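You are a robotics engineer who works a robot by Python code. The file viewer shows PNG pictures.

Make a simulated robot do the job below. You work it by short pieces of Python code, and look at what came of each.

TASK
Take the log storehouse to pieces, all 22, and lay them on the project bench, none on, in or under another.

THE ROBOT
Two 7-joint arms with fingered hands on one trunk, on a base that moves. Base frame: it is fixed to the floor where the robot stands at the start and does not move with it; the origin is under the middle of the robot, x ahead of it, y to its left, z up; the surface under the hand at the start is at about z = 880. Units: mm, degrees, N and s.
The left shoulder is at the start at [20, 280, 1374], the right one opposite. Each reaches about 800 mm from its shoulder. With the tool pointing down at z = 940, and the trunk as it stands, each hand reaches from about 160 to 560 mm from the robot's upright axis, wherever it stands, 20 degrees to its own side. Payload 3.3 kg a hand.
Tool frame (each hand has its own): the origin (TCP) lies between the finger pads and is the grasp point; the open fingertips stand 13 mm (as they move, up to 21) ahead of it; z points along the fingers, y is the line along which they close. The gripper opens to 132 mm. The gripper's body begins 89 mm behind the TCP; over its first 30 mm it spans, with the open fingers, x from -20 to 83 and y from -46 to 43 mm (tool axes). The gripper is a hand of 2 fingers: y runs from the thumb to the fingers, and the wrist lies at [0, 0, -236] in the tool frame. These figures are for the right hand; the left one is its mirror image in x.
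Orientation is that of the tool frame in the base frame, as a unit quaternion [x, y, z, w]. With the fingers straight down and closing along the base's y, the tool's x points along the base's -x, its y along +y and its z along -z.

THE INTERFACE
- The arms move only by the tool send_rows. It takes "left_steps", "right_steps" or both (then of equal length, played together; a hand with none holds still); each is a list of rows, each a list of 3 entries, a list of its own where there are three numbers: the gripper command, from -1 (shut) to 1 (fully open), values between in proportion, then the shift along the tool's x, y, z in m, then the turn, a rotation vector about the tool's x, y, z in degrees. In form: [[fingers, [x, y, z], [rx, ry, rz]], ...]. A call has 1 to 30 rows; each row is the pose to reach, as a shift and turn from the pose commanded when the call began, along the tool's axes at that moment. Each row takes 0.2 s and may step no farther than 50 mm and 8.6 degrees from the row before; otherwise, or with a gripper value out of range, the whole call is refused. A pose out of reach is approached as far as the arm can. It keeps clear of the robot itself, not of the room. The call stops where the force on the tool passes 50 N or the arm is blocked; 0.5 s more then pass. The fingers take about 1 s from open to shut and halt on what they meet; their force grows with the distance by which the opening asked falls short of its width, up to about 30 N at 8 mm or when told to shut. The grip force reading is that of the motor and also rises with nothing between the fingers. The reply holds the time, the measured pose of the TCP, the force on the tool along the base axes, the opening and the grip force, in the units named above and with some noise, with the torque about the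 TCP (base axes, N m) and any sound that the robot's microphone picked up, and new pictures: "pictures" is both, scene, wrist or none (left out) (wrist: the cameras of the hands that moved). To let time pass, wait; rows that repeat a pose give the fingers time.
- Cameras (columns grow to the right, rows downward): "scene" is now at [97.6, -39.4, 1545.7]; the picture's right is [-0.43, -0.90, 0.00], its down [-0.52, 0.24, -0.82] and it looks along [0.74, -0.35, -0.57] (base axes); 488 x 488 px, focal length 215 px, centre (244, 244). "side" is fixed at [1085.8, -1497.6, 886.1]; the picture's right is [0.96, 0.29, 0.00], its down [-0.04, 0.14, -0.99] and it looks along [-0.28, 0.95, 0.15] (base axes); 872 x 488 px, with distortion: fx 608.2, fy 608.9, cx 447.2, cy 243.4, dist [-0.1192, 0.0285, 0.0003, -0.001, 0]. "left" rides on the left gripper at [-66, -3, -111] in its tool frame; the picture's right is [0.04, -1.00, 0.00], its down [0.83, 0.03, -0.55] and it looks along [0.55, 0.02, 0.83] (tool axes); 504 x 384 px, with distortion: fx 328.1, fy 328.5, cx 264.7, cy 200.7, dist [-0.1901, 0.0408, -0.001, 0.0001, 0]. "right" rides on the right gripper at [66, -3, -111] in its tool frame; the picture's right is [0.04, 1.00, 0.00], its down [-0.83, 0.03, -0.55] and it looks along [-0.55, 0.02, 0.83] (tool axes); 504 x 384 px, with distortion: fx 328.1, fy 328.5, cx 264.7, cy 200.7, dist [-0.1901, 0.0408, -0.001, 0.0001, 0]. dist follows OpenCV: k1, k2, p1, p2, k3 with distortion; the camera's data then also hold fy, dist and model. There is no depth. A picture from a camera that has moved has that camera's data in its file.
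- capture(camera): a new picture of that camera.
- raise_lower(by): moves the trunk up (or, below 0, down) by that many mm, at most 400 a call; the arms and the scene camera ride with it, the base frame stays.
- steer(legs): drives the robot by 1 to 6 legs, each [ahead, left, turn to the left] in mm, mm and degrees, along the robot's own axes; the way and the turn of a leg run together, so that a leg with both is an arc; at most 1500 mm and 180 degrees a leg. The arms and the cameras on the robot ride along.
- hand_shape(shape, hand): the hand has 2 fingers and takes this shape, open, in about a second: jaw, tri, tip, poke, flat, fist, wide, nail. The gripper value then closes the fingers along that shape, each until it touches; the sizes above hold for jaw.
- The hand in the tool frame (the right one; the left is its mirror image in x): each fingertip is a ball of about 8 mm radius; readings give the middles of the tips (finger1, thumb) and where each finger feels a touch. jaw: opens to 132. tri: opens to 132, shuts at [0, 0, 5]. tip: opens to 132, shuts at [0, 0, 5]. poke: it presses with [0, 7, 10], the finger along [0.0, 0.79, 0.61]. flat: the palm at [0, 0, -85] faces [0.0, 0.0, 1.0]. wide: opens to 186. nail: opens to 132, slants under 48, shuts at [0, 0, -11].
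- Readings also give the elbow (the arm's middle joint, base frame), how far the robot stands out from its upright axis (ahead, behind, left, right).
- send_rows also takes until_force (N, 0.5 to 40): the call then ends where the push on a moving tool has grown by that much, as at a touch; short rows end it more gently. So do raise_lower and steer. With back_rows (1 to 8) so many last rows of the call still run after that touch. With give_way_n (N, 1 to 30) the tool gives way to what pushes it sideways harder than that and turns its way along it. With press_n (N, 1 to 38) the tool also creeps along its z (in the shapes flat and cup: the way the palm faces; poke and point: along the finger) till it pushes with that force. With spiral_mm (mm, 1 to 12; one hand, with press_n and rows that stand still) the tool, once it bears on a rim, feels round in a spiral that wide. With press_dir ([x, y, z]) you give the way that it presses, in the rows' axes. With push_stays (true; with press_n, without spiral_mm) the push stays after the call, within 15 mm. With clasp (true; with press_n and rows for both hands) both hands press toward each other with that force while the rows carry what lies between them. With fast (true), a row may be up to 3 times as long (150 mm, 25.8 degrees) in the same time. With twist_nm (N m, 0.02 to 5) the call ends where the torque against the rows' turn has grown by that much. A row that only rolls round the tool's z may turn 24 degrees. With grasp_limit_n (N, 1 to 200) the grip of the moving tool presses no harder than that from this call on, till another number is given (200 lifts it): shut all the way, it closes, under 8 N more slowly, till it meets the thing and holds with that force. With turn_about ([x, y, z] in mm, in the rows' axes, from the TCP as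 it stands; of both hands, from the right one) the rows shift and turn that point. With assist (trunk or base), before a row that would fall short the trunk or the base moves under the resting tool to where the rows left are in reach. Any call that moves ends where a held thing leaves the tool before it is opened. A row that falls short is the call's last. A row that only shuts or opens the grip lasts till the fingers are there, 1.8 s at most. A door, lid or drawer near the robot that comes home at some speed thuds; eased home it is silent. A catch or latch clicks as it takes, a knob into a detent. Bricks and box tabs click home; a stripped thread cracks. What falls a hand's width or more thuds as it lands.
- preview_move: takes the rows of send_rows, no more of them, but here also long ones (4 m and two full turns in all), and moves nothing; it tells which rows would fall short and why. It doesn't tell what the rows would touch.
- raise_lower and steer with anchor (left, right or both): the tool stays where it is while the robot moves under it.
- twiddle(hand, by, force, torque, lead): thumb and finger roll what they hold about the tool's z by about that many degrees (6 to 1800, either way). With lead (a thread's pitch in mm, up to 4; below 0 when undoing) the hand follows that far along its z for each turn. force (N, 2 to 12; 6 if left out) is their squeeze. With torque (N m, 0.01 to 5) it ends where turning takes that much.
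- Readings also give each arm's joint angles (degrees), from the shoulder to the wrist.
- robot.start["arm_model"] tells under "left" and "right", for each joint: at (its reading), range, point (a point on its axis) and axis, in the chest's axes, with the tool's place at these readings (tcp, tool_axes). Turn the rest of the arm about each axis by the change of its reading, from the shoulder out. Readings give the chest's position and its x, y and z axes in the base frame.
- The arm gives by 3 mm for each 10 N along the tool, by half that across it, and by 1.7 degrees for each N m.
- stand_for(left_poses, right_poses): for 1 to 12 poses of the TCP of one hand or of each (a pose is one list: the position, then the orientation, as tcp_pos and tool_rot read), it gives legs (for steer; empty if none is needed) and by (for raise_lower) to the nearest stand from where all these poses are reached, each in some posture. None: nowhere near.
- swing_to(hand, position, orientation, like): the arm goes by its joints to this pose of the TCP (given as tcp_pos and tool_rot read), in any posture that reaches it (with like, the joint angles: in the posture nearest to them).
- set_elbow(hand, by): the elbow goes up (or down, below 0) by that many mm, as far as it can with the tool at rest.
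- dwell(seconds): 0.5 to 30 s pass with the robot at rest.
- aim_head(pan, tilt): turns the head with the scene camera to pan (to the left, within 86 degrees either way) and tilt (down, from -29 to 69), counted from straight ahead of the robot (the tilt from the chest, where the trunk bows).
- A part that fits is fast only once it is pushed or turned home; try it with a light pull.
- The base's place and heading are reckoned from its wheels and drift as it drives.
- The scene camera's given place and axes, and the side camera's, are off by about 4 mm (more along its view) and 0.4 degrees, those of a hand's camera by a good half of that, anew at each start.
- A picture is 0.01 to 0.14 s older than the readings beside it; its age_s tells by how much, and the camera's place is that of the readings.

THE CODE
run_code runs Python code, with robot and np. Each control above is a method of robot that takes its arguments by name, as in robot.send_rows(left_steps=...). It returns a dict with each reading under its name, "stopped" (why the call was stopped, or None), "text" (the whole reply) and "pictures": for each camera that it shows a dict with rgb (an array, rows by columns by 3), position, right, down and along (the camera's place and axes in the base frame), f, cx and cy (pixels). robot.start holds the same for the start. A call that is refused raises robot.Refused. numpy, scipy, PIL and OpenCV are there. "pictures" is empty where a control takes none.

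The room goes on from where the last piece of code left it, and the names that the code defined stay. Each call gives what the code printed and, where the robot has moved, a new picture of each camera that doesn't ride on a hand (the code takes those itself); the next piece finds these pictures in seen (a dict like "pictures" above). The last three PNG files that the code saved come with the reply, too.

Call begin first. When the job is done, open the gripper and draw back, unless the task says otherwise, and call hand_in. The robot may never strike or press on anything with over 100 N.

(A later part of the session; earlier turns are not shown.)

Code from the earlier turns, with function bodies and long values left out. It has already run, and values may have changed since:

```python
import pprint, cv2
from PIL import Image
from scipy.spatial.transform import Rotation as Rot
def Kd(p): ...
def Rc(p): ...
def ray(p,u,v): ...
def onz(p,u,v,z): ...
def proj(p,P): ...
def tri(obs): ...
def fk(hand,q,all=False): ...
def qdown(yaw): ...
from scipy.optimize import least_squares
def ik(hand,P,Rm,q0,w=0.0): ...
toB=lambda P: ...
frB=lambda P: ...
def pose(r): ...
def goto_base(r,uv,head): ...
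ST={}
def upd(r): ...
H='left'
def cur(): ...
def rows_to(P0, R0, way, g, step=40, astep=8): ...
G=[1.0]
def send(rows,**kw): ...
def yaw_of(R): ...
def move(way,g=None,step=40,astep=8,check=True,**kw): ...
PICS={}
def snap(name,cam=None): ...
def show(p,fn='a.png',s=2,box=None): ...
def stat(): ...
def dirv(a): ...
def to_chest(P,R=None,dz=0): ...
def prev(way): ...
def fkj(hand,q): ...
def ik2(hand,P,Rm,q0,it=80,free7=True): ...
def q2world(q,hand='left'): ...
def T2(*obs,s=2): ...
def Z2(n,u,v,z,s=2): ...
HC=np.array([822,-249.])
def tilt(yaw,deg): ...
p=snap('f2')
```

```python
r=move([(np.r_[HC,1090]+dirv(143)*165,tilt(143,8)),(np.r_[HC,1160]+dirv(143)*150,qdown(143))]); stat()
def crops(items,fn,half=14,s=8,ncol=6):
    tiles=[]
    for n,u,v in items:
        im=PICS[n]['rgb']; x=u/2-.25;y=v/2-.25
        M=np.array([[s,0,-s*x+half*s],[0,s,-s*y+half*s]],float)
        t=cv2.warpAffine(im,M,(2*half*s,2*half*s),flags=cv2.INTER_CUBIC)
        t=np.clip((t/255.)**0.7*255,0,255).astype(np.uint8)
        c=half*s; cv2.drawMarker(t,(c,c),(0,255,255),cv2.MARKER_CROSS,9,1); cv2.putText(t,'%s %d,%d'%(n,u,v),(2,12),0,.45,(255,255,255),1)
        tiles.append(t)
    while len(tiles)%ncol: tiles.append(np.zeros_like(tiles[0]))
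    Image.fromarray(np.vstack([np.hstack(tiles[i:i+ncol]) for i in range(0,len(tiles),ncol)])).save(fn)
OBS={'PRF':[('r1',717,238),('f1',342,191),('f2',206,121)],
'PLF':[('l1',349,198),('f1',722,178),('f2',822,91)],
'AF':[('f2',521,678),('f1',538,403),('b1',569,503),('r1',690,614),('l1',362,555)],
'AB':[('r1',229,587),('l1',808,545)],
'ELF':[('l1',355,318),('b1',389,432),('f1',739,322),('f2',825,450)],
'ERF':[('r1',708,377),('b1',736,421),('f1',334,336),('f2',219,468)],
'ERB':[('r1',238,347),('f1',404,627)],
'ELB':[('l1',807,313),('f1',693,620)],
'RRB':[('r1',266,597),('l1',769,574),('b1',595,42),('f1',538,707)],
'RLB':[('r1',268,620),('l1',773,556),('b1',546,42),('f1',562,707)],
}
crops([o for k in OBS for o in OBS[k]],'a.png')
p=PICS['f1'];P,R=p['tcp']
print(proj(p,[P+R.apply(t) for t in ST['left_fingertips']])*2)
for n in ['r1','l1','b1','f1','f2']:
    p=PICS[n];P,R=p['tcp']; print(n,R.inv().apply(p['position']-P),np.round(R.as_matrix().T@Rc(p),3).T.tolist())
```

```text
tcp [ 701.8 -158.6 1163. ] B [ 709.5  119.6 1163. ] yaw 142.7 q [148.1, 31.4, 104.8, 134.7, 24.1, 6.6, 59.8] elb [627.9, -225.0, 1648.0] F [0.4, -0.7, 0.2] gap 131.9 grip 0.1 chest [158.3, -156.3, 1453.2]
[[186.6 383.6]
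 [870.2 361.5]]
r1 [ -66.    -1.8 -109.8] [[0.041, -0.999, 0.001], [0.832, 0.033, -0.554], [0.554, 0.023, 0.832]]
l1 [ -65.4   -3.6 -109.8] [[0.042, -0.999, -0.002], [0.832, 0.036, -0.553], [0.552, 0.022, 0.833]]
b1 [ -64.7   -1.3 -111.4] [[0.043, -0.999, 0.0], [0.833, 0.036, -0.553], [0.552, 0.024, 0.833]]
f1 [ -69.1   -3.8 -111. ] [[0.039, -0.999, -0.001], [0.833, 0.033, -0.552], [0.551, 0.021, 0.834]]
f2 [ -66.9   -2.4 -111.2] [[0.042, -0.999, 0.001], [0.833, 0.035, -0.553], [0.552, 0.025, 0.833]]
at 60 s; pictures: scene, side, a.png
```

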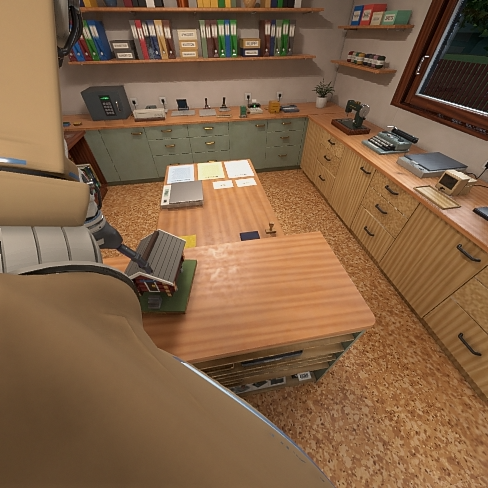

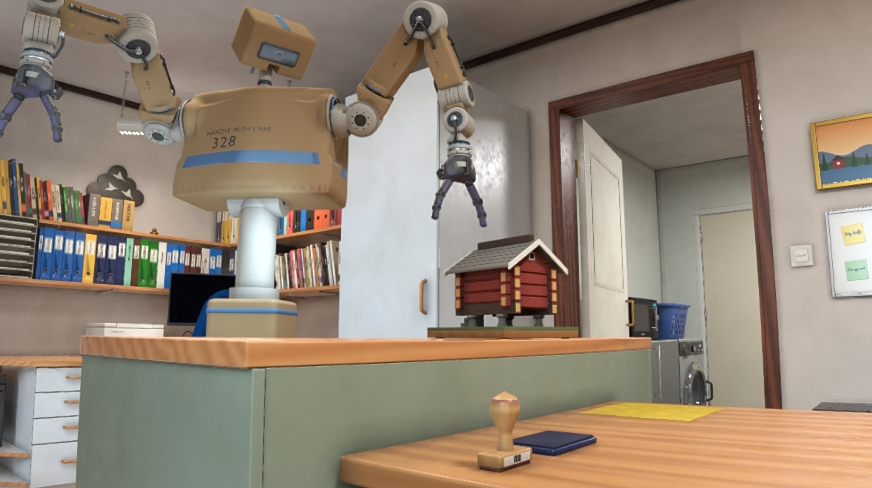

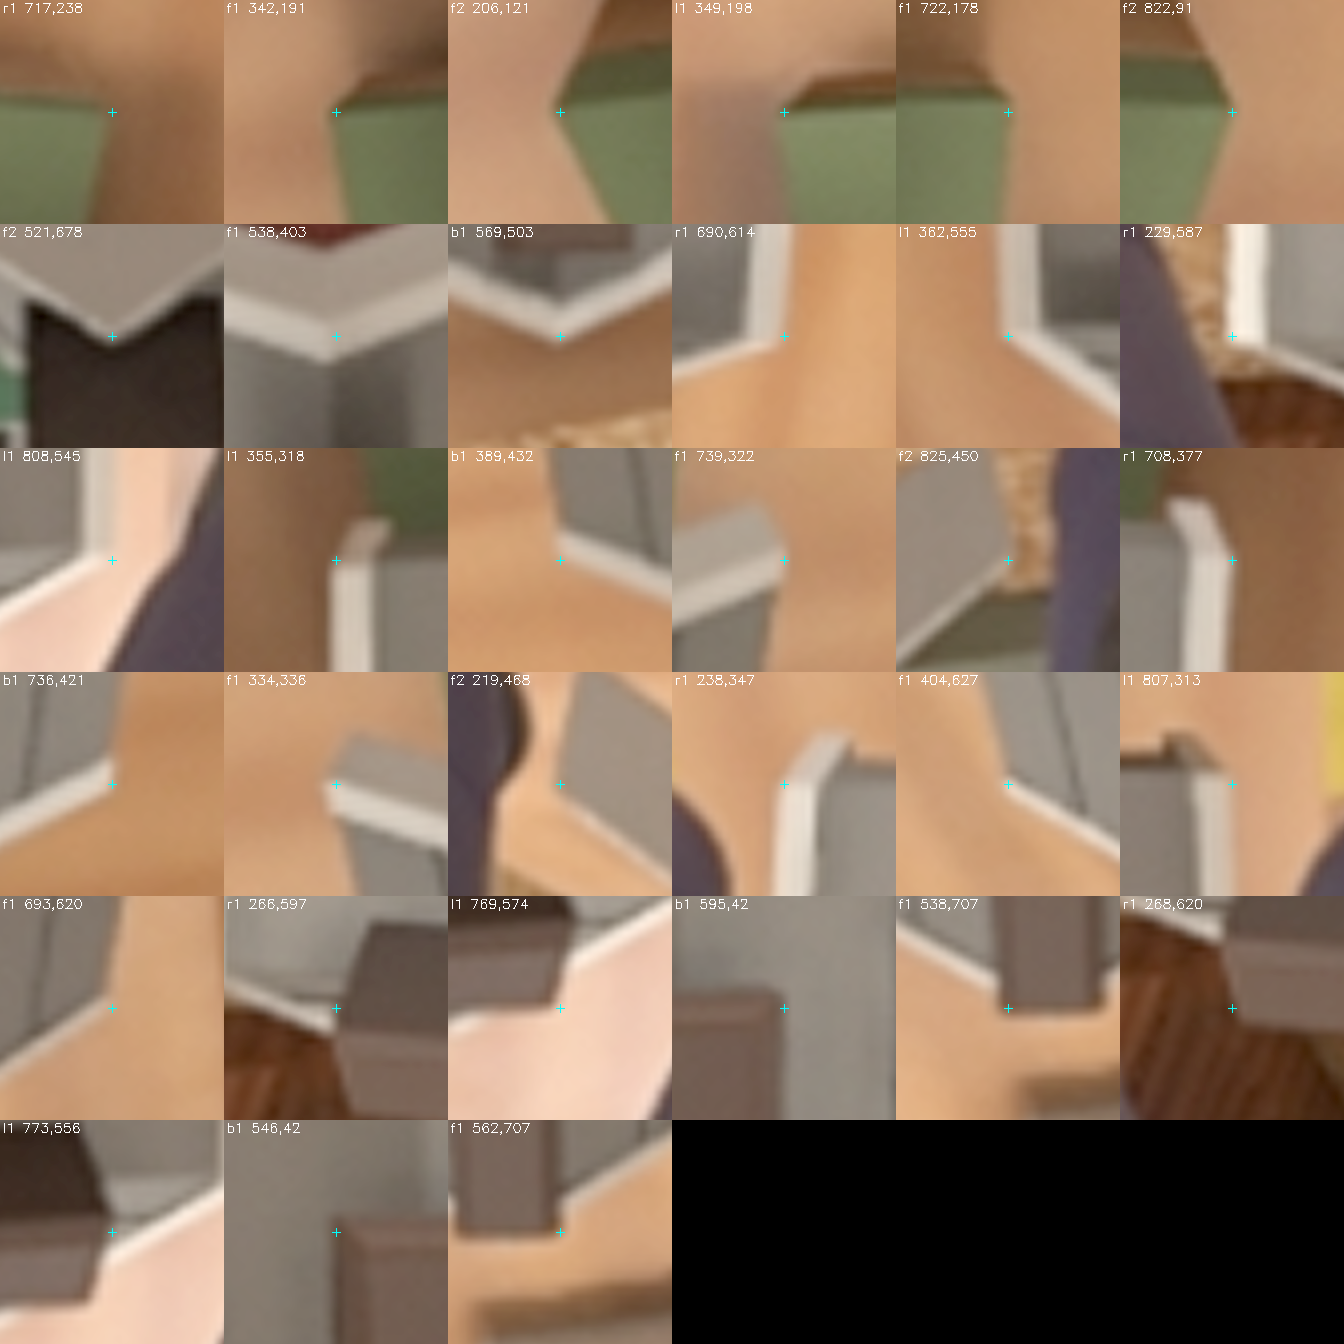

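```python
for i in range(4):
    r=robot.capture(camera='left'); print(list(r.keys()) if i==0 else '',r.get('left_tcp_pos'),r['pictures']['left']['position'])
for i in range(5):
    r=robot.dwell(seconds=0.5); print(r['left_tcp_pos'],r['left_tool_rot'],r['chest position'],r['robot x, y, heading'])
r=robot.capture(camera='left'); print(r['pictures']['left']['position'])
def corr(p,x):
    q=dict(p); R=Rc(p); q['position']=p['position']+R@x[:3]; R2=R@Rot.from_rotvec(np.radians(x[3:6])).as_matrix()
    q['right'],q['down'],q['along']=R2.T; return q
names=list(OBS); views=['r1','l1','b1','f1','f2']
X0=np.array([T2(*OBS[k])[0] for k in names])
def res(x,sv=0.5):
    out=[]; X=x[6:6+3*len(names)].reshape(-1,3); dv=x[6+3*len(names):].reshape(-1,3)
    C={}
    for i,n in enumerate(views):
        C[n]=corr(PICS[n],x[:6]); C[n]['position']=C[n]['position']+dv[i]
    for k,Xk in zip(names,X):
        for n,u,v in OBS[k]: out+=list((proj(C[n],Xk)[0]-[u/2-.25,v/2-.25])/0.6)
    return np.r_[out,x[:3]/2.5,x[3:6]/0.3,dv.ravel()/sv]
for sv in (0.1,0.7):
    s=least_squares(res,np.r_[np.zeros(6),X0.ravel(),np.zeros(15)],args=(sv,))
    print(np.round(s.x[:6],2).tolist(),np.sqrt(np.mean(s.fun[:-21]**2))*.6,s.x[-15:])
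for k,Xk in zip(names,s.x[6:-15].reshape(-1,3)): print(k,Xk)
```

```text
['stopped', 'text', 'taken', 'pictures'] None [ 651.3 -115.8 1272. ]
 None [ 651.3 -115.8 1272. ]
 None [ 651.3 -115.8 1272. ]
 None [ 651.3 -115.8 1272. ]
[702.7, -159.7, 1162.2] [0.948, -0.32, 0.002, 0.002] [158.7, -156.2, 1453.2] [158.2, -151.7, -80.5]
[702.8, -159.7, 1162.2] [0.948, -0.32, 0.002, 0.002] [158.6, -156.1, 1453.2] [158.2, -151.7, -80.5]
[702.7, -159.7, 1162.2] [0.948, -0.32, 0.002, 0.002] [158.6, -156.1, 1453.2] [158.2, -151.7, -80.5]
[702.7, -159.7, 1162.2] [0.948, -0.32, 0.002, 0.002] [158.6, -156.1, 1453.2] [158.2, -151.7, -80.5]
[702.7, -159.7, 1162.2] [0.948, -0.32, 0.002, 0.002] [158.6, -156.1, 1453.2] [158.2, -151.7, -80.5]
[ 651.3 -116.5 1273.9]
[4.54, -5.08, -6.72, -0.51, -0.58, 0.19] 0.6399132717915732 [-0.   0.1  0.   0.   0.1 -0.1 -0.  -0.1 -0.   0.  -0.2  0.1  0.   0.  -0. ]
[2.37, -2.85, -4.36, -0.2, -0.18, -0.08] 0.4454652590713635 [ 0.2  0.7  0.1 -0.1  0.9 -0.5 -0.  -1.2 -0.3  0.  -1.   0.6 -0.   0.6  0. ]
PRF [ 650.4 -258.5  902.1]
PLF [782.5 -83.8 900.6]
AF [ 741.  -189.  1080.8]
AB [ 902.6 -310.5 1081.1]
ELF [ 793.9 -118.7 1023.2]
ERF [ 688.  -259.6 1023.3]
ERB [ 849.3 -380.8 1024.4]
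ELB [ 955.2 -239.2 1025.2]
RRB [ 882.  -303.4 1090.7]
RLB [ 890.2 -292.8 1091.9]
at 62 s; pictures: scene, side
```

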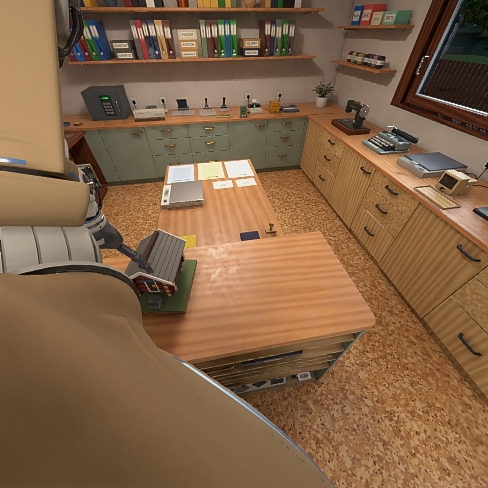

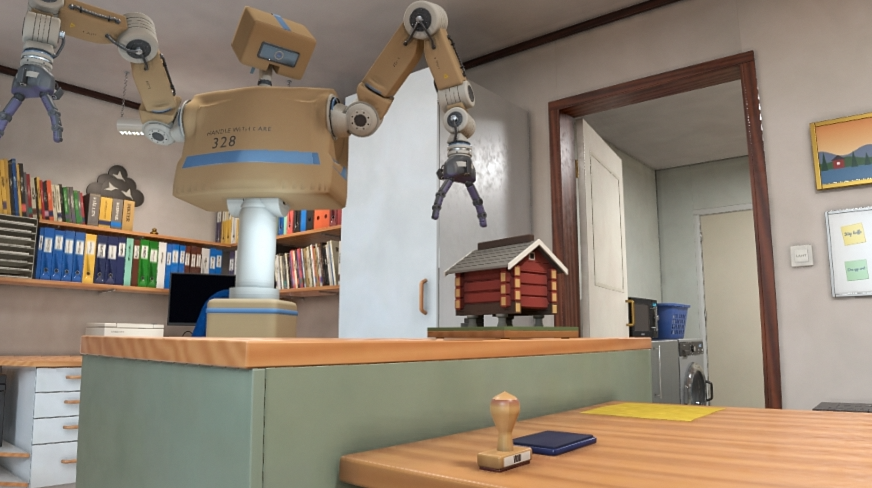

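```python
def settle(t=0.5): return upd(robot.dwell(seconds=t))
def snap(name,cam=None,wait=True):
    if wait: settle()
    r=robot.capture(camera=cam or H); p=dict(r['pictures'][cam or H]); p['tcp']=cur(); p['tips']=np.array(ST[H+'_fingertips']); PICS[name]=p; return p
def grip(g,n=2,**kw):
    G[0]=g; return send([[float(g),[0,0,0],[0,0,0]]]*n,**kw)
r=move([(np.r_[HC,1170],qdown(143))]); 
ims=[]
for g in [0.5,0,-0.3,-0.5,-0.6,-0.7,-0.8,-1]:
    grip(g); settle(); print(g,ST['left_finger_gap'],ST['left_fingertips'],ST['left_grip_force'])
    if g in(0,-0.5,-0.8):
        p=snap('g%g'%g); ims.append(p['rgb'])
grip(-0.4)
Image.fromarray(np.hstack(ims)).save('a.png'); stat()
```

```text
0.5 97.9 [[-0.1, 57.2, 4.7], [-0.1, -58.4, 5.6]] 0.0
0 65.2 [[0.1, 39.8, 5.0], [-0.1, -41.4, 5.1]] 0.1
-0.3 46.1 [[0.5, 30.8, 5.2], [-0.9, -30.8, 4.7]] 0.1
-0.5 33.6 [[0.1, 23.8, 5.3], [0.1, -25.1, 4.6]] 0.0
-0.6 26.5 [[0.2, 21.5, 4.8], [-0.9, -21.9, 5.2]] 0.0
-0.7 19.3 [[0.2, 16.8, 5.7], [-0.2, -18.5, 4.9]] 0.0
-0.8 13.2 [[-0.4, 14.2, 4.6], [0.5, -15.9, 4.4]] 0.1
-1 0.0 [[-0.4, 4.8, 5.0], [-0.7, -3.9, 2.8]] 30.1
tcp [ 823.2 -250.4 1166.4] B [ 856.6   80.7 1166.4] yaw 143.0 q [140.6, 36.5, 120.2, 99.0, 21.9, 29.9, 80.0] elb [651.7, -242.8, 1613.7] F [0.7, -0.6, -0.9] gap 38.9 grip 0.0 chest [160.0, -157.1, 1449.7]
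at 80 s; pictures: scene, side, a.png
```

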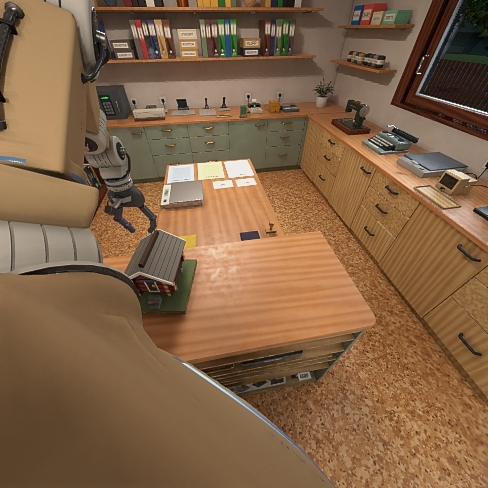

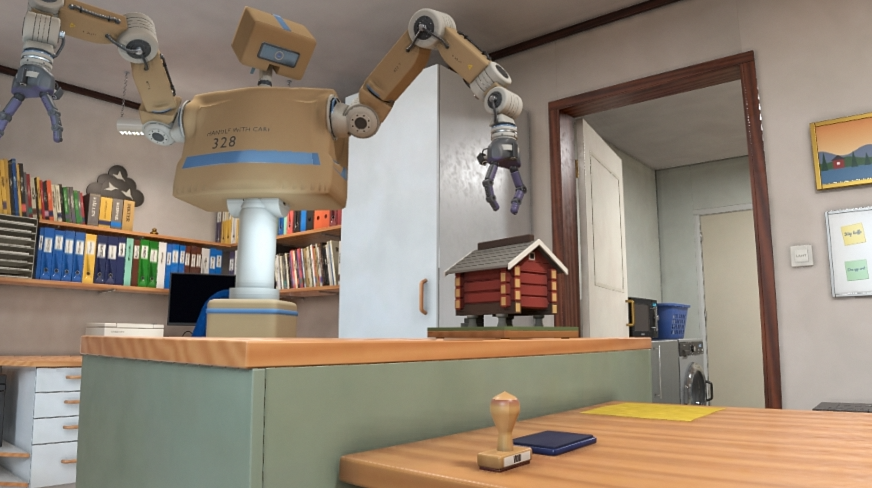

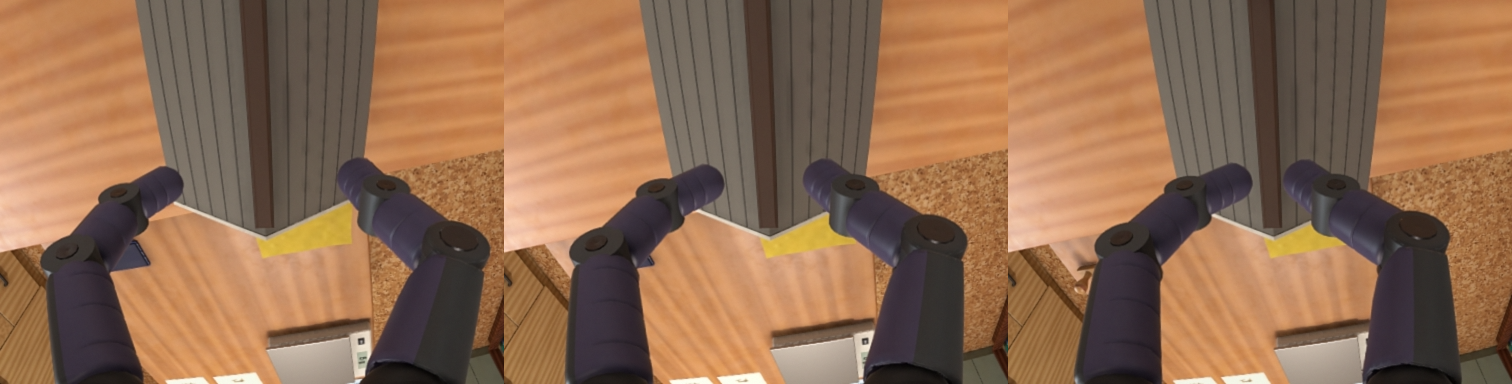

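```python
HE=np.array([1.5,-2.0,-3.0,-0.1,-0.1,-0.05])
def Zc(n,u,v,z,s=2): return onz(corr(PICS[n],HE),u/s-.5+.5/s,v/s-.5+.5/s,z)
near=[Zc('b1',400,557,880),Zc('b1',700,502,880),Zc('b1',990,444,880),Zc('r1',962,20,880),Zc('r1',935,280,880),Zc('l1',20,85,880),Zc('l1',115,280,880),Zc('l1',380,725,880)]
far=[Zc('r1',97,10,880),Zc('r1',165,230,880),Zc('r1',350,655,880),Zc('l1',822,20,880),Zc('l1',830,300,880),Zc('f1',30,622,880),Zc('f1',380,580,880),Zc('f1',800,508,880)]
left=[Zc('b1',10,143,880),Zc('b1',110,340,880),Zc('r1',450,677,880),Zc('r1',680,659,880)]
S4=seen['scene']
print('scene',[toB(onz(S4,u,v,880))[:2] for u,v in [(377,323),(322,231),(250,347),(260,240)]])
for nm,l in (('near',near),('far',far),('left',left)): print(nm,[toB(x)[:2] for x in l])
a=np.array(near)[:,:2]; d=np.linalg.svd(a-a.mean(0))[2][0]; print(np.degrees(np.arctan2(d[1],d[0])))
a=np.array(far)[:,:2]; d=np.linalg.svd(a-a.mean(0))[2][0]; print(np.degrees(np.arctan2(d[1],d[0])))
```

```text
scene [array([ 514.8, -639.4]), array([ 999.7, -680.6]), array([ 537.3, -187.7]), array([1007.9, -356.5])]
near [array([555.5, 306.8]), array([546.3,  35.3]), array([ 529.2, -229.5]), array([542.2, -98.3]), array([544.1,  66. ]), array([568.5, 358.9]), array([560.1, 216.5]), array([ 513.1, -361.6])]
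far [array([1023., -189.]), array([1034. ,  -55.2]), array([1058.3,  379.7]), array([1049.5,  241.5]), array([1038.9,   59.3]), array([1006.6, -566. ]), array([1029.2, -120.5]), array([1052.2,  251.1])]
left [array([986.9, 428.9]), array([829.3, 440.7]), array([968.3, 430.7]), array([735.6, 444.5])]
-116.10230198744912
64.4964141989625
at 80 s; pictures: none, as the robot has not moved
```

```python
FR=dict(c=np.array([821.8,-249.8]),a=-36.9)   # house frame in the reckoned base frame
BOFF=11.1
def Rz(a):
    a=np.radians(a); return np.array([[np.cos(a),-np.sin(a),0],[np.sin(a),np.cos(a),0],[0,0,1]])
def frH(P): return Rz(FR['a'])@np.array(P,float)+np.r_[FR['c'],0]
def toH(P): return (np.array(P,float)-np.r_[FR['c'],0])@Rz(FR['a'])
def frB(P): return Rz(FR['a']+BOFF)@np.array(P,float)+np.r_[FR['c'],0]
def toB(P): return (np.array(P,float)-np.r_[FR['c'],0])@Rz(FR['a']+BOFF)
qH=lambda y:qdown(FR['a']+y)
qBn=lambda y:qdown(FR['a']+BOFF+y)
for nm,l in (('near',near),('far',far),('left',left)): print(nm,[toB(x)[:2] for x in l])
print('scene',[toB(onz(S4,u,v,880))[:2] for u,v in [(377,323),(322,231)]])
def basepose():
    x,y,h=ST['robot x, y, heading']; return np.r_[toB([x,y,0])[:2],h-FR['a']-BOFF]
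print('base',basepose())
def go(way,g=None,fine=True,**kw):
    settle(); r=move(way,g,**kw)
    if r['stopped'] or not fine: return r
    for i in range(2):
        settle(); P,R=cur(); e=np.array(way[-1][0])-P; ea=np.degrees((R.inv()*way[-1][1]).magnitude())
        if np.linalg.norm(e)<0.8 and ea<0.4: break
        r=move(way[-1:],g,check=False)
        if r['stopped']: return r
    else: settle()
    return r
def stat():
    P,R=cur(); print('H',toH(P),'B',toB(P)[:2],'yawH %.1f'%((yaw_of(R)-FR['a']+180)%360-180),'q',ST[H+'_joint angles'],'F',ST[H+'_ft_force'],'T',ST[H+'_wrist_torque'],'gap',ST[H+'_finger_gap'],'grip',ST[H+'_grip_force'])
def dz(d,g=None,step=8,**kw):
    if g is None: g=G[0]
    G[0]=g; P,R=cur(); n=max(1,int(np.ceil(abs(d)/step)))
    rows=[[float(g),[float(x) for x in R.inv().apply([0,0,d*i/n/1000])],[0,0,0]] for i in range(1,n+1)]
    return send(rows,**kw)
r=go([(frH([0,0,1118]),qH(180))],g=-0.45); stat()
p=snap('x'); show(p,'a.png')
r=dz(1088-cur()[0][2],until_force=3); settle(); stat()
p=snap('x'); show(p,'b.png')
```

```text
near [array([-312.9,  207.4]), array([-305.5,  -64.2]), array([-306.4, -329.6]), array([-301.4, -197.8]), array([-309.6,  -33.7]), array([-303. ,  260.1]), array([-302.8,  117.5]), array([-314.4, -462.4])]
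far [array([ 184.1, -259. ]), array([ 186.8, -124.8]), array([184.6, 310.9]), array([184.2, 172.4]), array([184.7, -10.1]), array([ 190.7, -636.2]), array([ 186. , -190.2]), array([186.3, 182.1])]
left [array([110.2, 355.6]), array([-47.7, 357.7]), array([ 91.6, 356.2]), array([-141.5,  355.8])]
scene [array([-295.7, -739.5]), array([ 190.8, -751.1])]
base [-640.1 -200.5  -54.7]
H [   0.     2.1 1118.2] B [0.4 2.1] yawH 179.6 q [133.4, 41.4, 125.6, 97.1, 21.3, 23.9, 79.6] F [0.2, -0.3, 0.7] T [0.01, -0.01, 0.02] gap 37.0 grip 0.0
H [  -0.6    2.7 1089.4] B [-0.1  2.7] yawH 179.6 q [128.2, 44.5, 130.0, 94.9, 20.6, 21.1, 79.8] F [-0.1, -0.8, -0.5] T [0.0, 0.0, 0.01] gap 37.0 grip 0.1
at 88 s; pictures: scene, side, a.png, b.png
```

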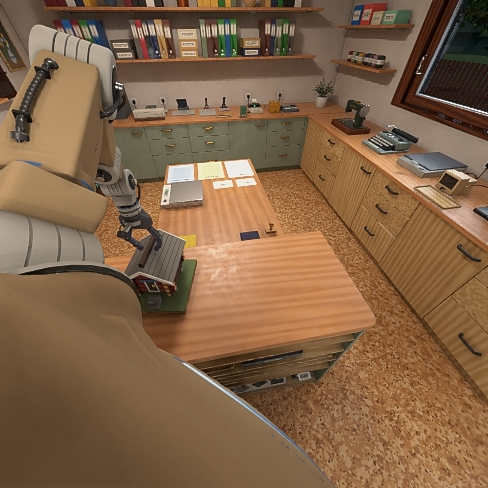

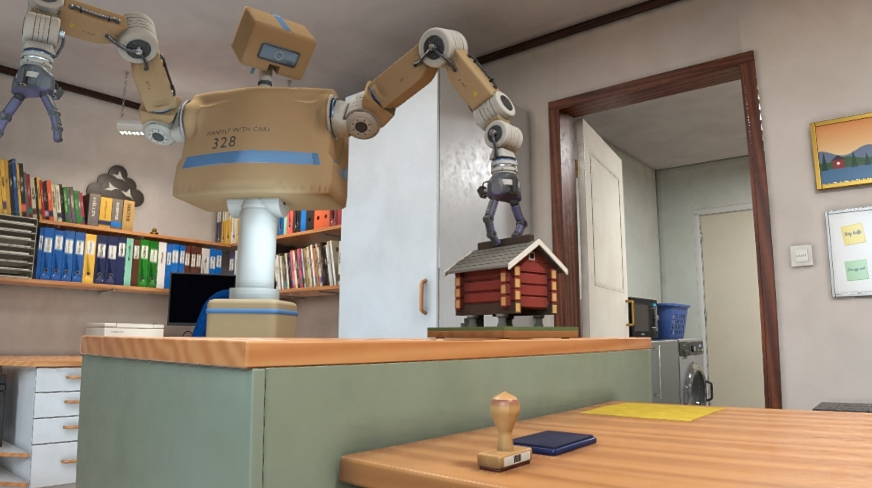

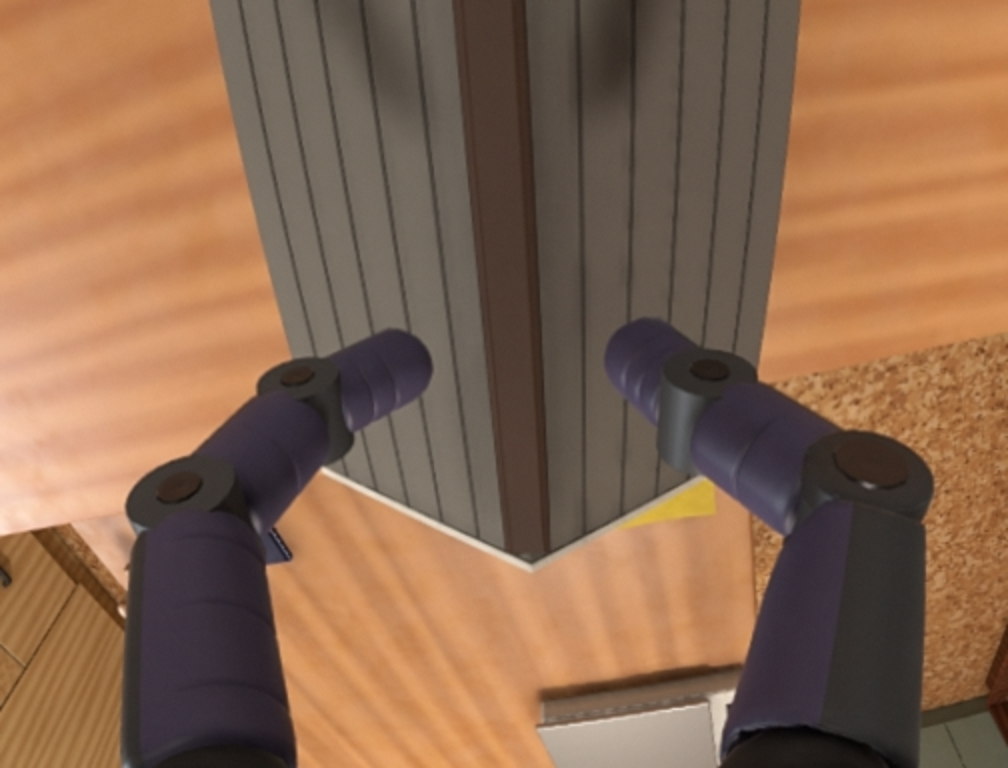

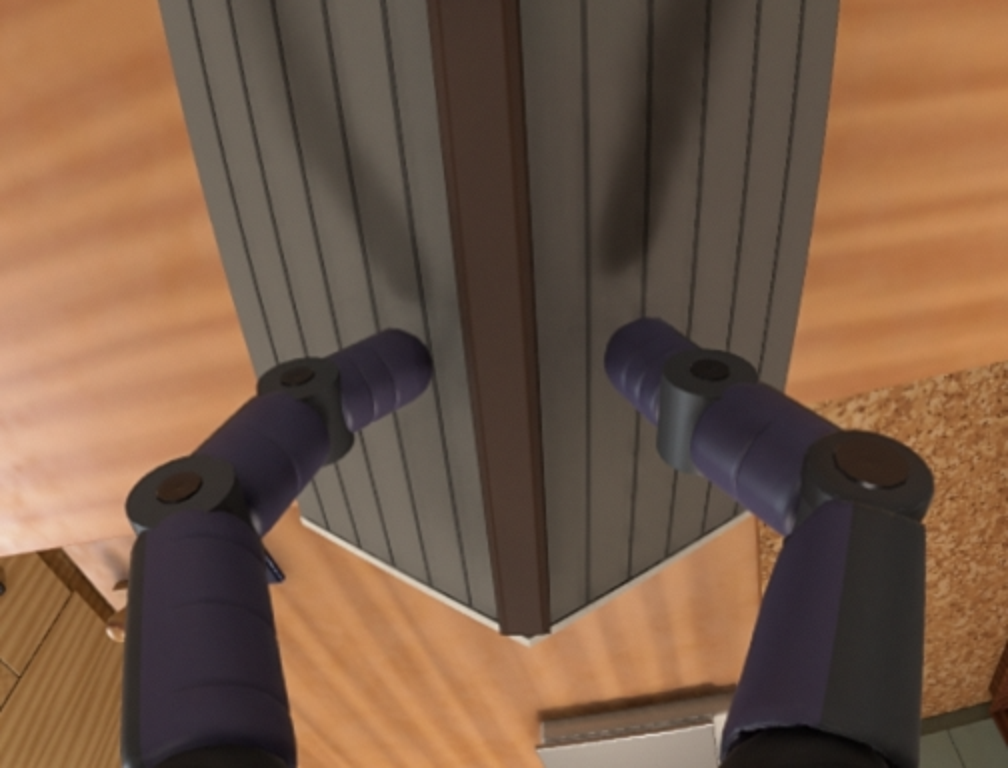

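```python
for i in range(3):
    r=move([(frH([0,0,1088]),qH(180))],check=False); a=toH(cur()[0]); settle(); b=toH(cur()[0]); settle(); print(a,b,toH(cur()[0]),ST['chest position'])
stat(); p=snap('x'); show(p,'b.png')
```

```text
[  -0.3   -1.2 1086.8] [  -0.4   -1.3 1087. ] [  -0.4   -1.3 1086.9] [160.1, -157.1, 1449.7]
[   1.8    0.2 1088.1] [   1.9    0.2 1088.2] [   1.7    0.2 1088.2] [160.1, -157.1, 1449.7]
[   0.4   -1.5 1089.2] [   0.2   -1.4 1089.3] [   0.2   -1.4 1089.3] [161.3, -157.2, 1453.4]
H [   0.2   -1.4 1089.3] B [-0.1 -1.4] yawH -179.8 q [128.2, 44.6, 131.6, 94.9, 18.5, 21.1, 80.2] F [-0.3, 0.9, -0.4] T [-0.02, -0.01, 0.02] gap 37.0 grip 0.1
at 93 s; pictures: scene, side, b.png
```

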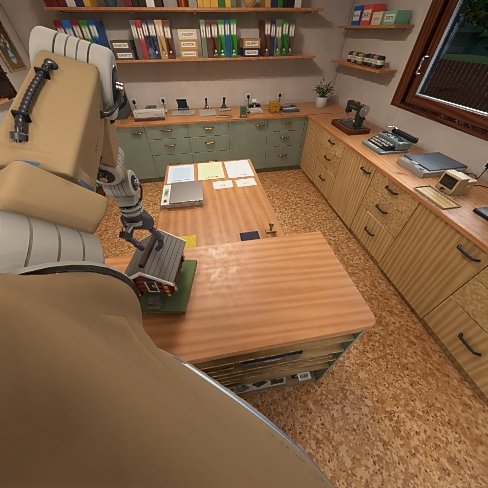

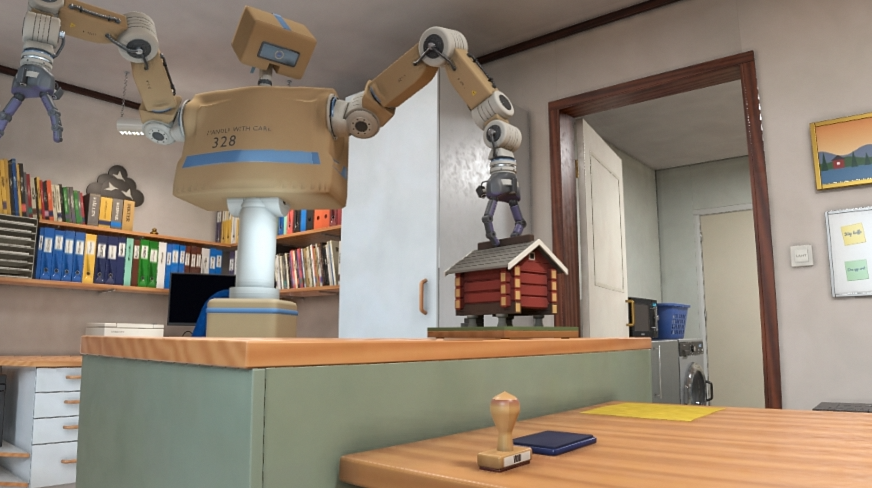

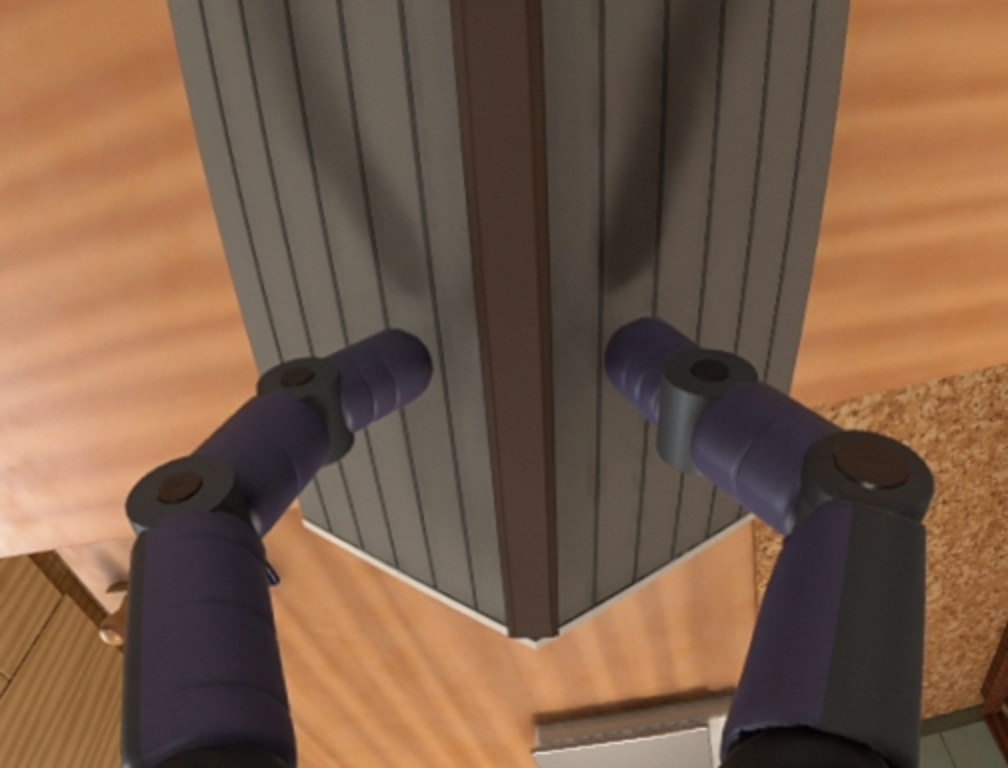

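```python
r=dz(-2); r=grip(-1,grasp_limit_n=20); settle(); stat(); print(r['text'][-900:])
r=dz(12,step=4,until_force=8); settle(1); stat()
p=snap('x'); show(p,'a.png')
D=snap('side','side',False); show(D,'b.png',6,(415,205,595,355))
```

```text
H [   0.2   -1.3 1086.9] B [-0.  -1.3] yawH -179.8 q [127.9, 44.9, 131.8, 94.7, 18.6, 21.0, 80.2] F [0.1, -1.5, 1.3] T [-0.05, 0.02, 0.02] gap 11.4 grip 7.3
.9, 10.7], [0.4, -7.9, 3.4]]
left_joint angles: [127.9, 44.8, 131.8, 94.8, 18.6, 21.0, 80.2]
left_elbow: [681.4, -249.3, 1555.9]
right_tcp_pos: [-81.6, -666.7, 1268.9]
right_tool_rot: [0.645, 0.765, 0.001, 0.0]
right_ft_force: [0.0, -0.1, 0.2]
right_mean force: [-0.17, 0.13, -0.13]
right_wrist_torque: [-0.02, 0.0, 0.01]
right_finger_gap: 131.9
right_grip_force: 0.0
right_shape: jaw
right_fingertips: [[0.5, 74.7, 5.2], [-0.5, -73.3, 4.7]]
right_joint angles: [117.4, -17.0, 115.0, 71.0, 83.6, 29.7, 130.1]
right_elbow: [-13.8, -464.1, 1576.6]
left joints allow a turn about the tool's z of: [280.0, -110.0]
trunk travel left (down, up): [-733.0, 28.0]
robot x, y, heading: [158.1, -151.7, -80.5]
stands out: [515.0, 309.0, 687.0, 406.0]
chest position: [161.1, -157.3, 1453.4]
chest axes: [[0.1684, -0.9857, -0.0035], [0.9857, 0.1684, -0.0016], [0.0022, -0.0032, 1.0]]
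head pan, tilt: [45.0, 45.0]
H [  -1.6   -0.7 1099.3] B [-1.7 -0.4] yawH -179.8 q [129.9, 43.5, 129.9, 95.9, 19.0, 21.8, 80.1] F [0.4, -0.3, -0.6] T [0.01, -0.01, 0.04] gap 9.9 grip 20.4
at 98 s; pictures: scene, side, a.png, b.png
```

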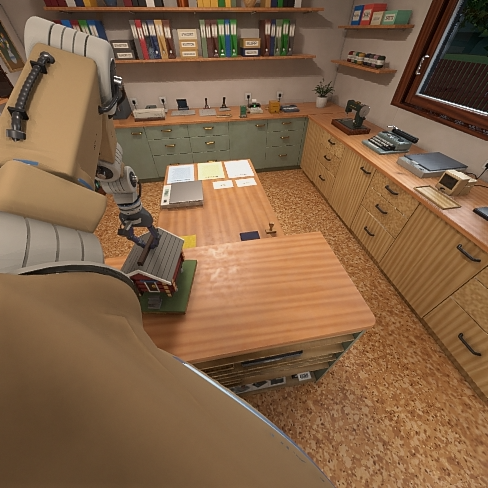

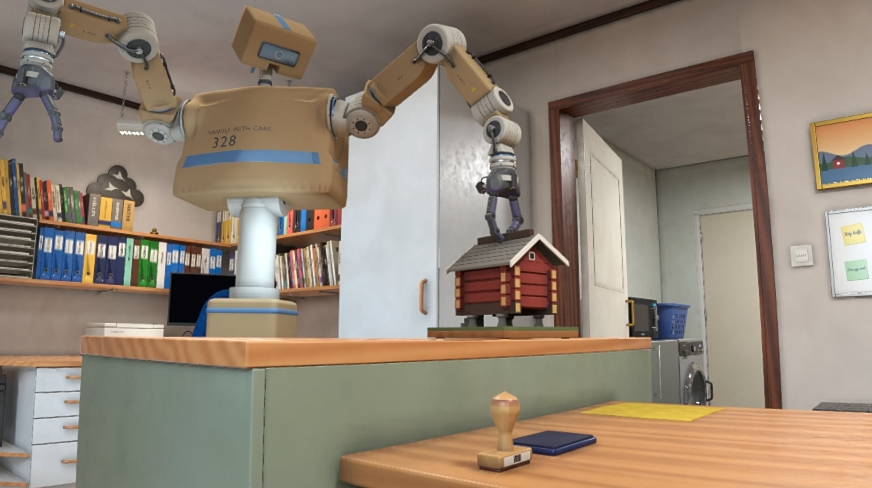

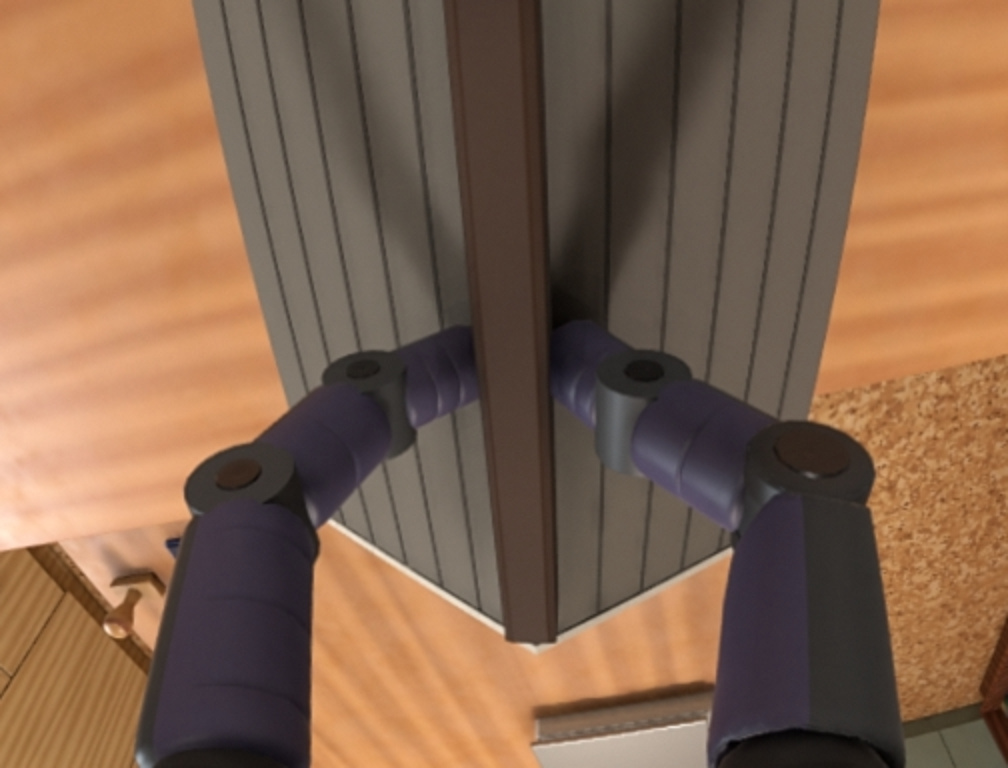

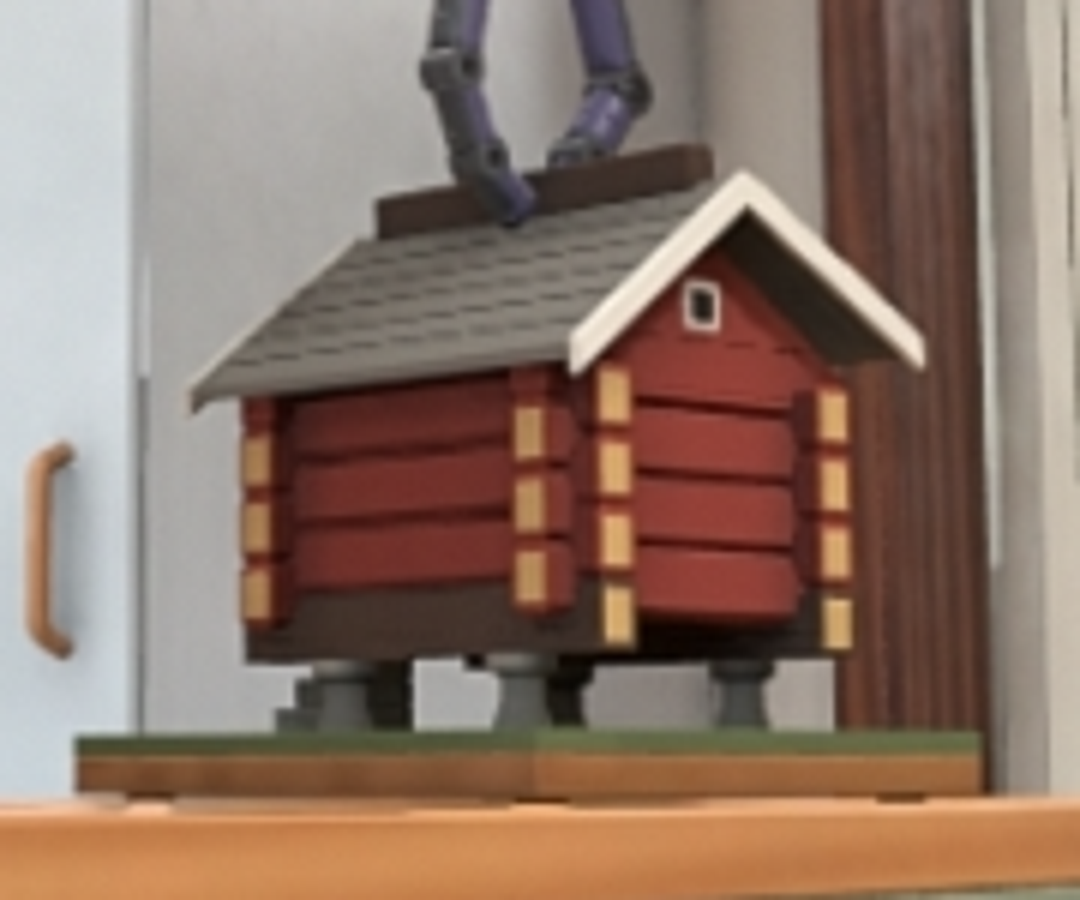

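```python
print(ST['left_fingertips'],[k for k in ST if 'left' in k], ST.get('left_mean force'))
r=dz(30,step=6,until_force=5); r=dz(60,step=12); settle(1); stat(); print(ST['left_fingertips'],ST.get('left_mean force'))
p=snap('x'); show(p,'a.png')
D=snap('side','side',False); show(D,'b.png',5,(405,165,605,355))
```

```text
[[0.1, 12.2, 5.4], [-0.4, -11.8, 4.2]] ['left_tcp_pos', 'left_tool_rot', 'left_ft_force', 'left_wrist_torque', 'left_finger_gap', 'left_grip_force', 'left_shape', 'left_fingertips', 'left_joint angles', 'left_elbow', 'trunk travel left (down, up)', "left joints allow a turn about the tool's z of", 'left_mean force', 'left_touch'] [0.27, -0.22, -0.96]
H [   0.9    0.2 1189.3] B [ 0.9 -0. ] yawH -179.8 q [142.9, 33.9, 118.3, 100.1, 22.0, 31.9, 80.2] F [0.7, 0.5, -1.4] T [0.0, -0.04, 0.01] gap 9.9 grip 20.4
[[0.1, 12.2, 5.4], [-0.4, -11.8, 4.2]] [0.25, -0.02, -0.9]
at 102 s; pictures: scene, side, a.png, b.png
```

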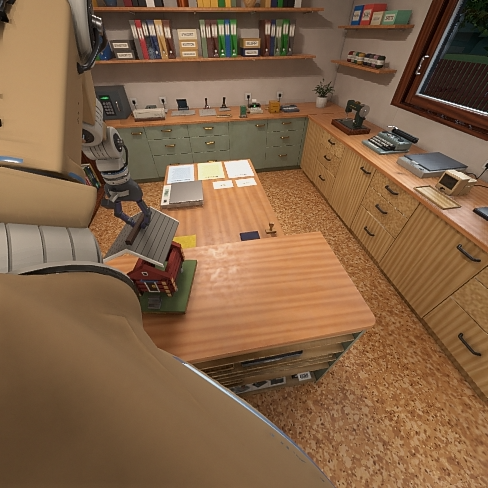

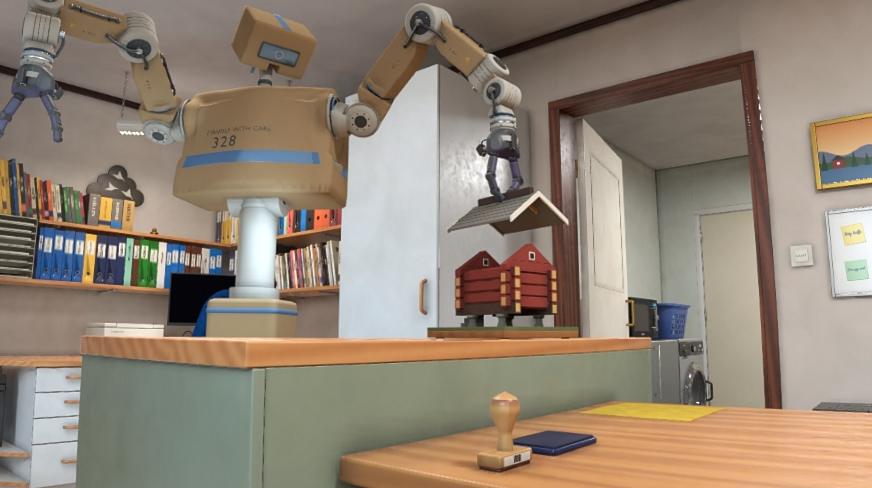

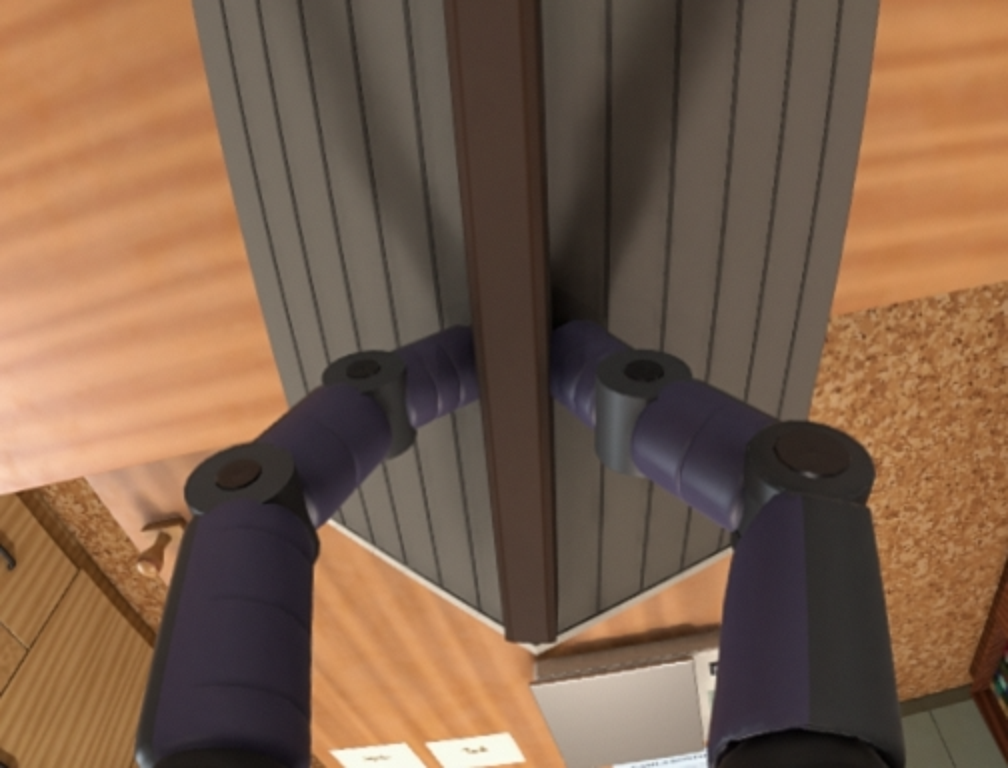

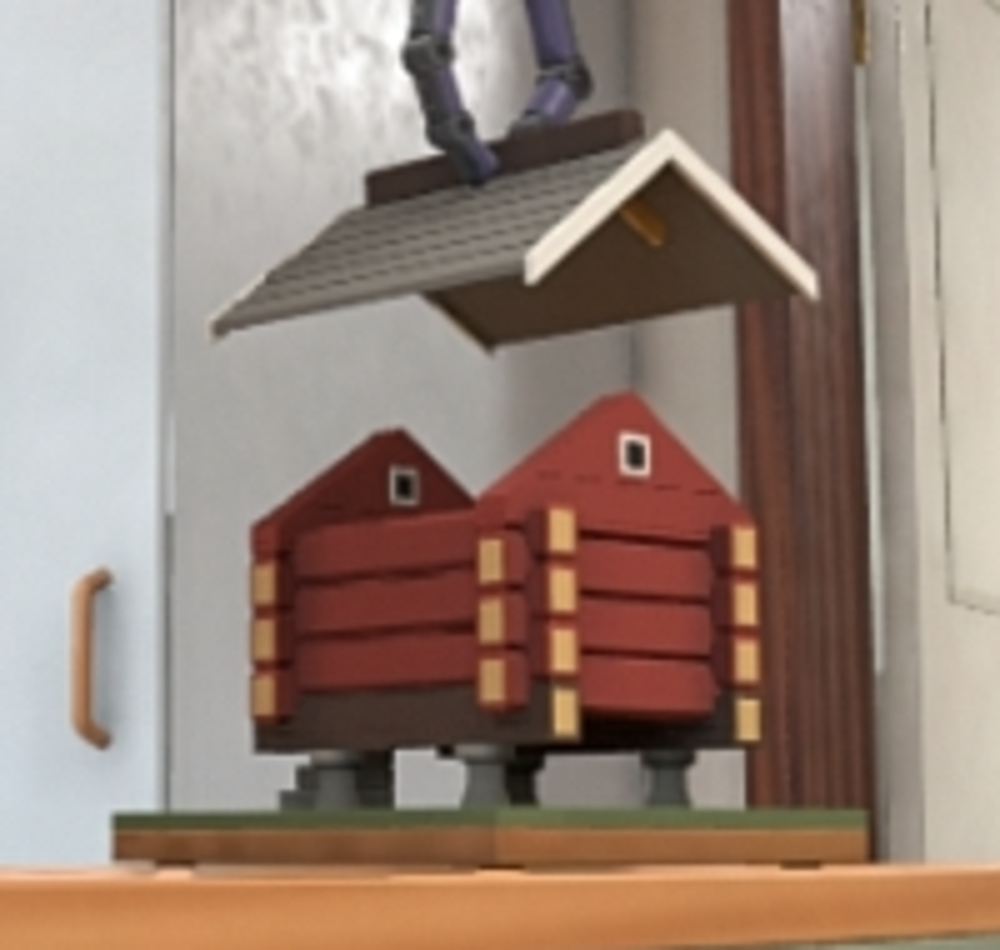

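```python
def drive(u,v,h=None,**kw):
    b=basepose(); d=np.array([u,v])-b[:2]; c,s=np.cos(np.radians(b[2])),np.sin(np.radians(b[2]))
    legs=[[float(c*d[0]+s*d[1]),float(-s*d[0]+c*d[1]),0.]]
    if h is not None and abs(h-b[2])>1.5: legs.append([0.,0.,float(h-b[2])])
    r=upd(robot.steer(legs=legs,**kw))
    if r['stopped']: print('STEER STOPPED',r['stopped'])
    return r
r=drive(-665,-690); settle(); print(basepose()); stat()
r=upd(robot.raise_lower(by=-140)); print(r['stopped'])
r=go([(frB([35,-620,1030]),qBn(180))],fine=False); settle(); stat()
p=snap('x')
def overlay(p,polys,fn='a.png',s=2,pts=None,box=None):
    q=corr(p,HE) if 'dist' in p and p['rgb'].shape[1]==504 else p
    im=cv2.resize(p['rgb'],None,fx=s,fy=s,interpolation=cv2.INTER_CUBIC)
    for poly in polys:
        poly=np.array(poly,float); L=np.vstack([np.linspace(a,b,25) for a,b in zip(poly[:-1],poly[1:])])
        X=(L-q['position'])@Rc(q); ok=(X[:,2]>20)&(np.hypot(X[:,0],X[:,1])<1.6*X[:,2])
        uv=(proj(q,L)+.5)*s-.5
        for i in range(len(L)-1):
            if ok[i] and ok[i+1]: cv2.line(im,tuple(np.round(uv[i]*8).astype(int).tolist()),tuple(np.round(uv[i+1]*8).astype(int).tolist()),(0,255,255),1,cv2.LINE_AA,3)
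    if box: im=im[int(box[1]*s):int(box[3]*s),int(box[0]*s):int(box[2]*s)]
    if fn: Image.fromarray(im).save(fn)
    return im
def benchpoly(): return [frB([u,v,880]) for u,v in [(-306,357),(185,357),(185,-742),(-306,-742),(-306,357)]]
overlay(p,[benchpoly()],'a.png'); q=snap('s','scene',False); overlay(q,[benchpoly()],'b.png');
```

```text
[-672.6 -699.5  -54.8]
H [  65.4 -494.5 1189.1] B [ -31.  -497.8] yawH 179.8 q [142.9, 34.0, 118.3, 99.9, 22.1, 32.2, 80.2] F [0.8, 0.3, -0.7] T [-0.01, 0.01, 0.01] gap 9.9 grip 20.3
None
H [ 154.6 -604.2 1030.5] B [  35.3 -622.7] yawH -169.0 q [124.6, 31.1, 135.2, 76.1, 30.0, 41.1, 116.5] F [-0.2, 0.3, -1.6] T [0.0, 0.01, 0.0] gap 9.9 grip 20.1
at 112 s; pictures: scene, side, a.png, b.png
```

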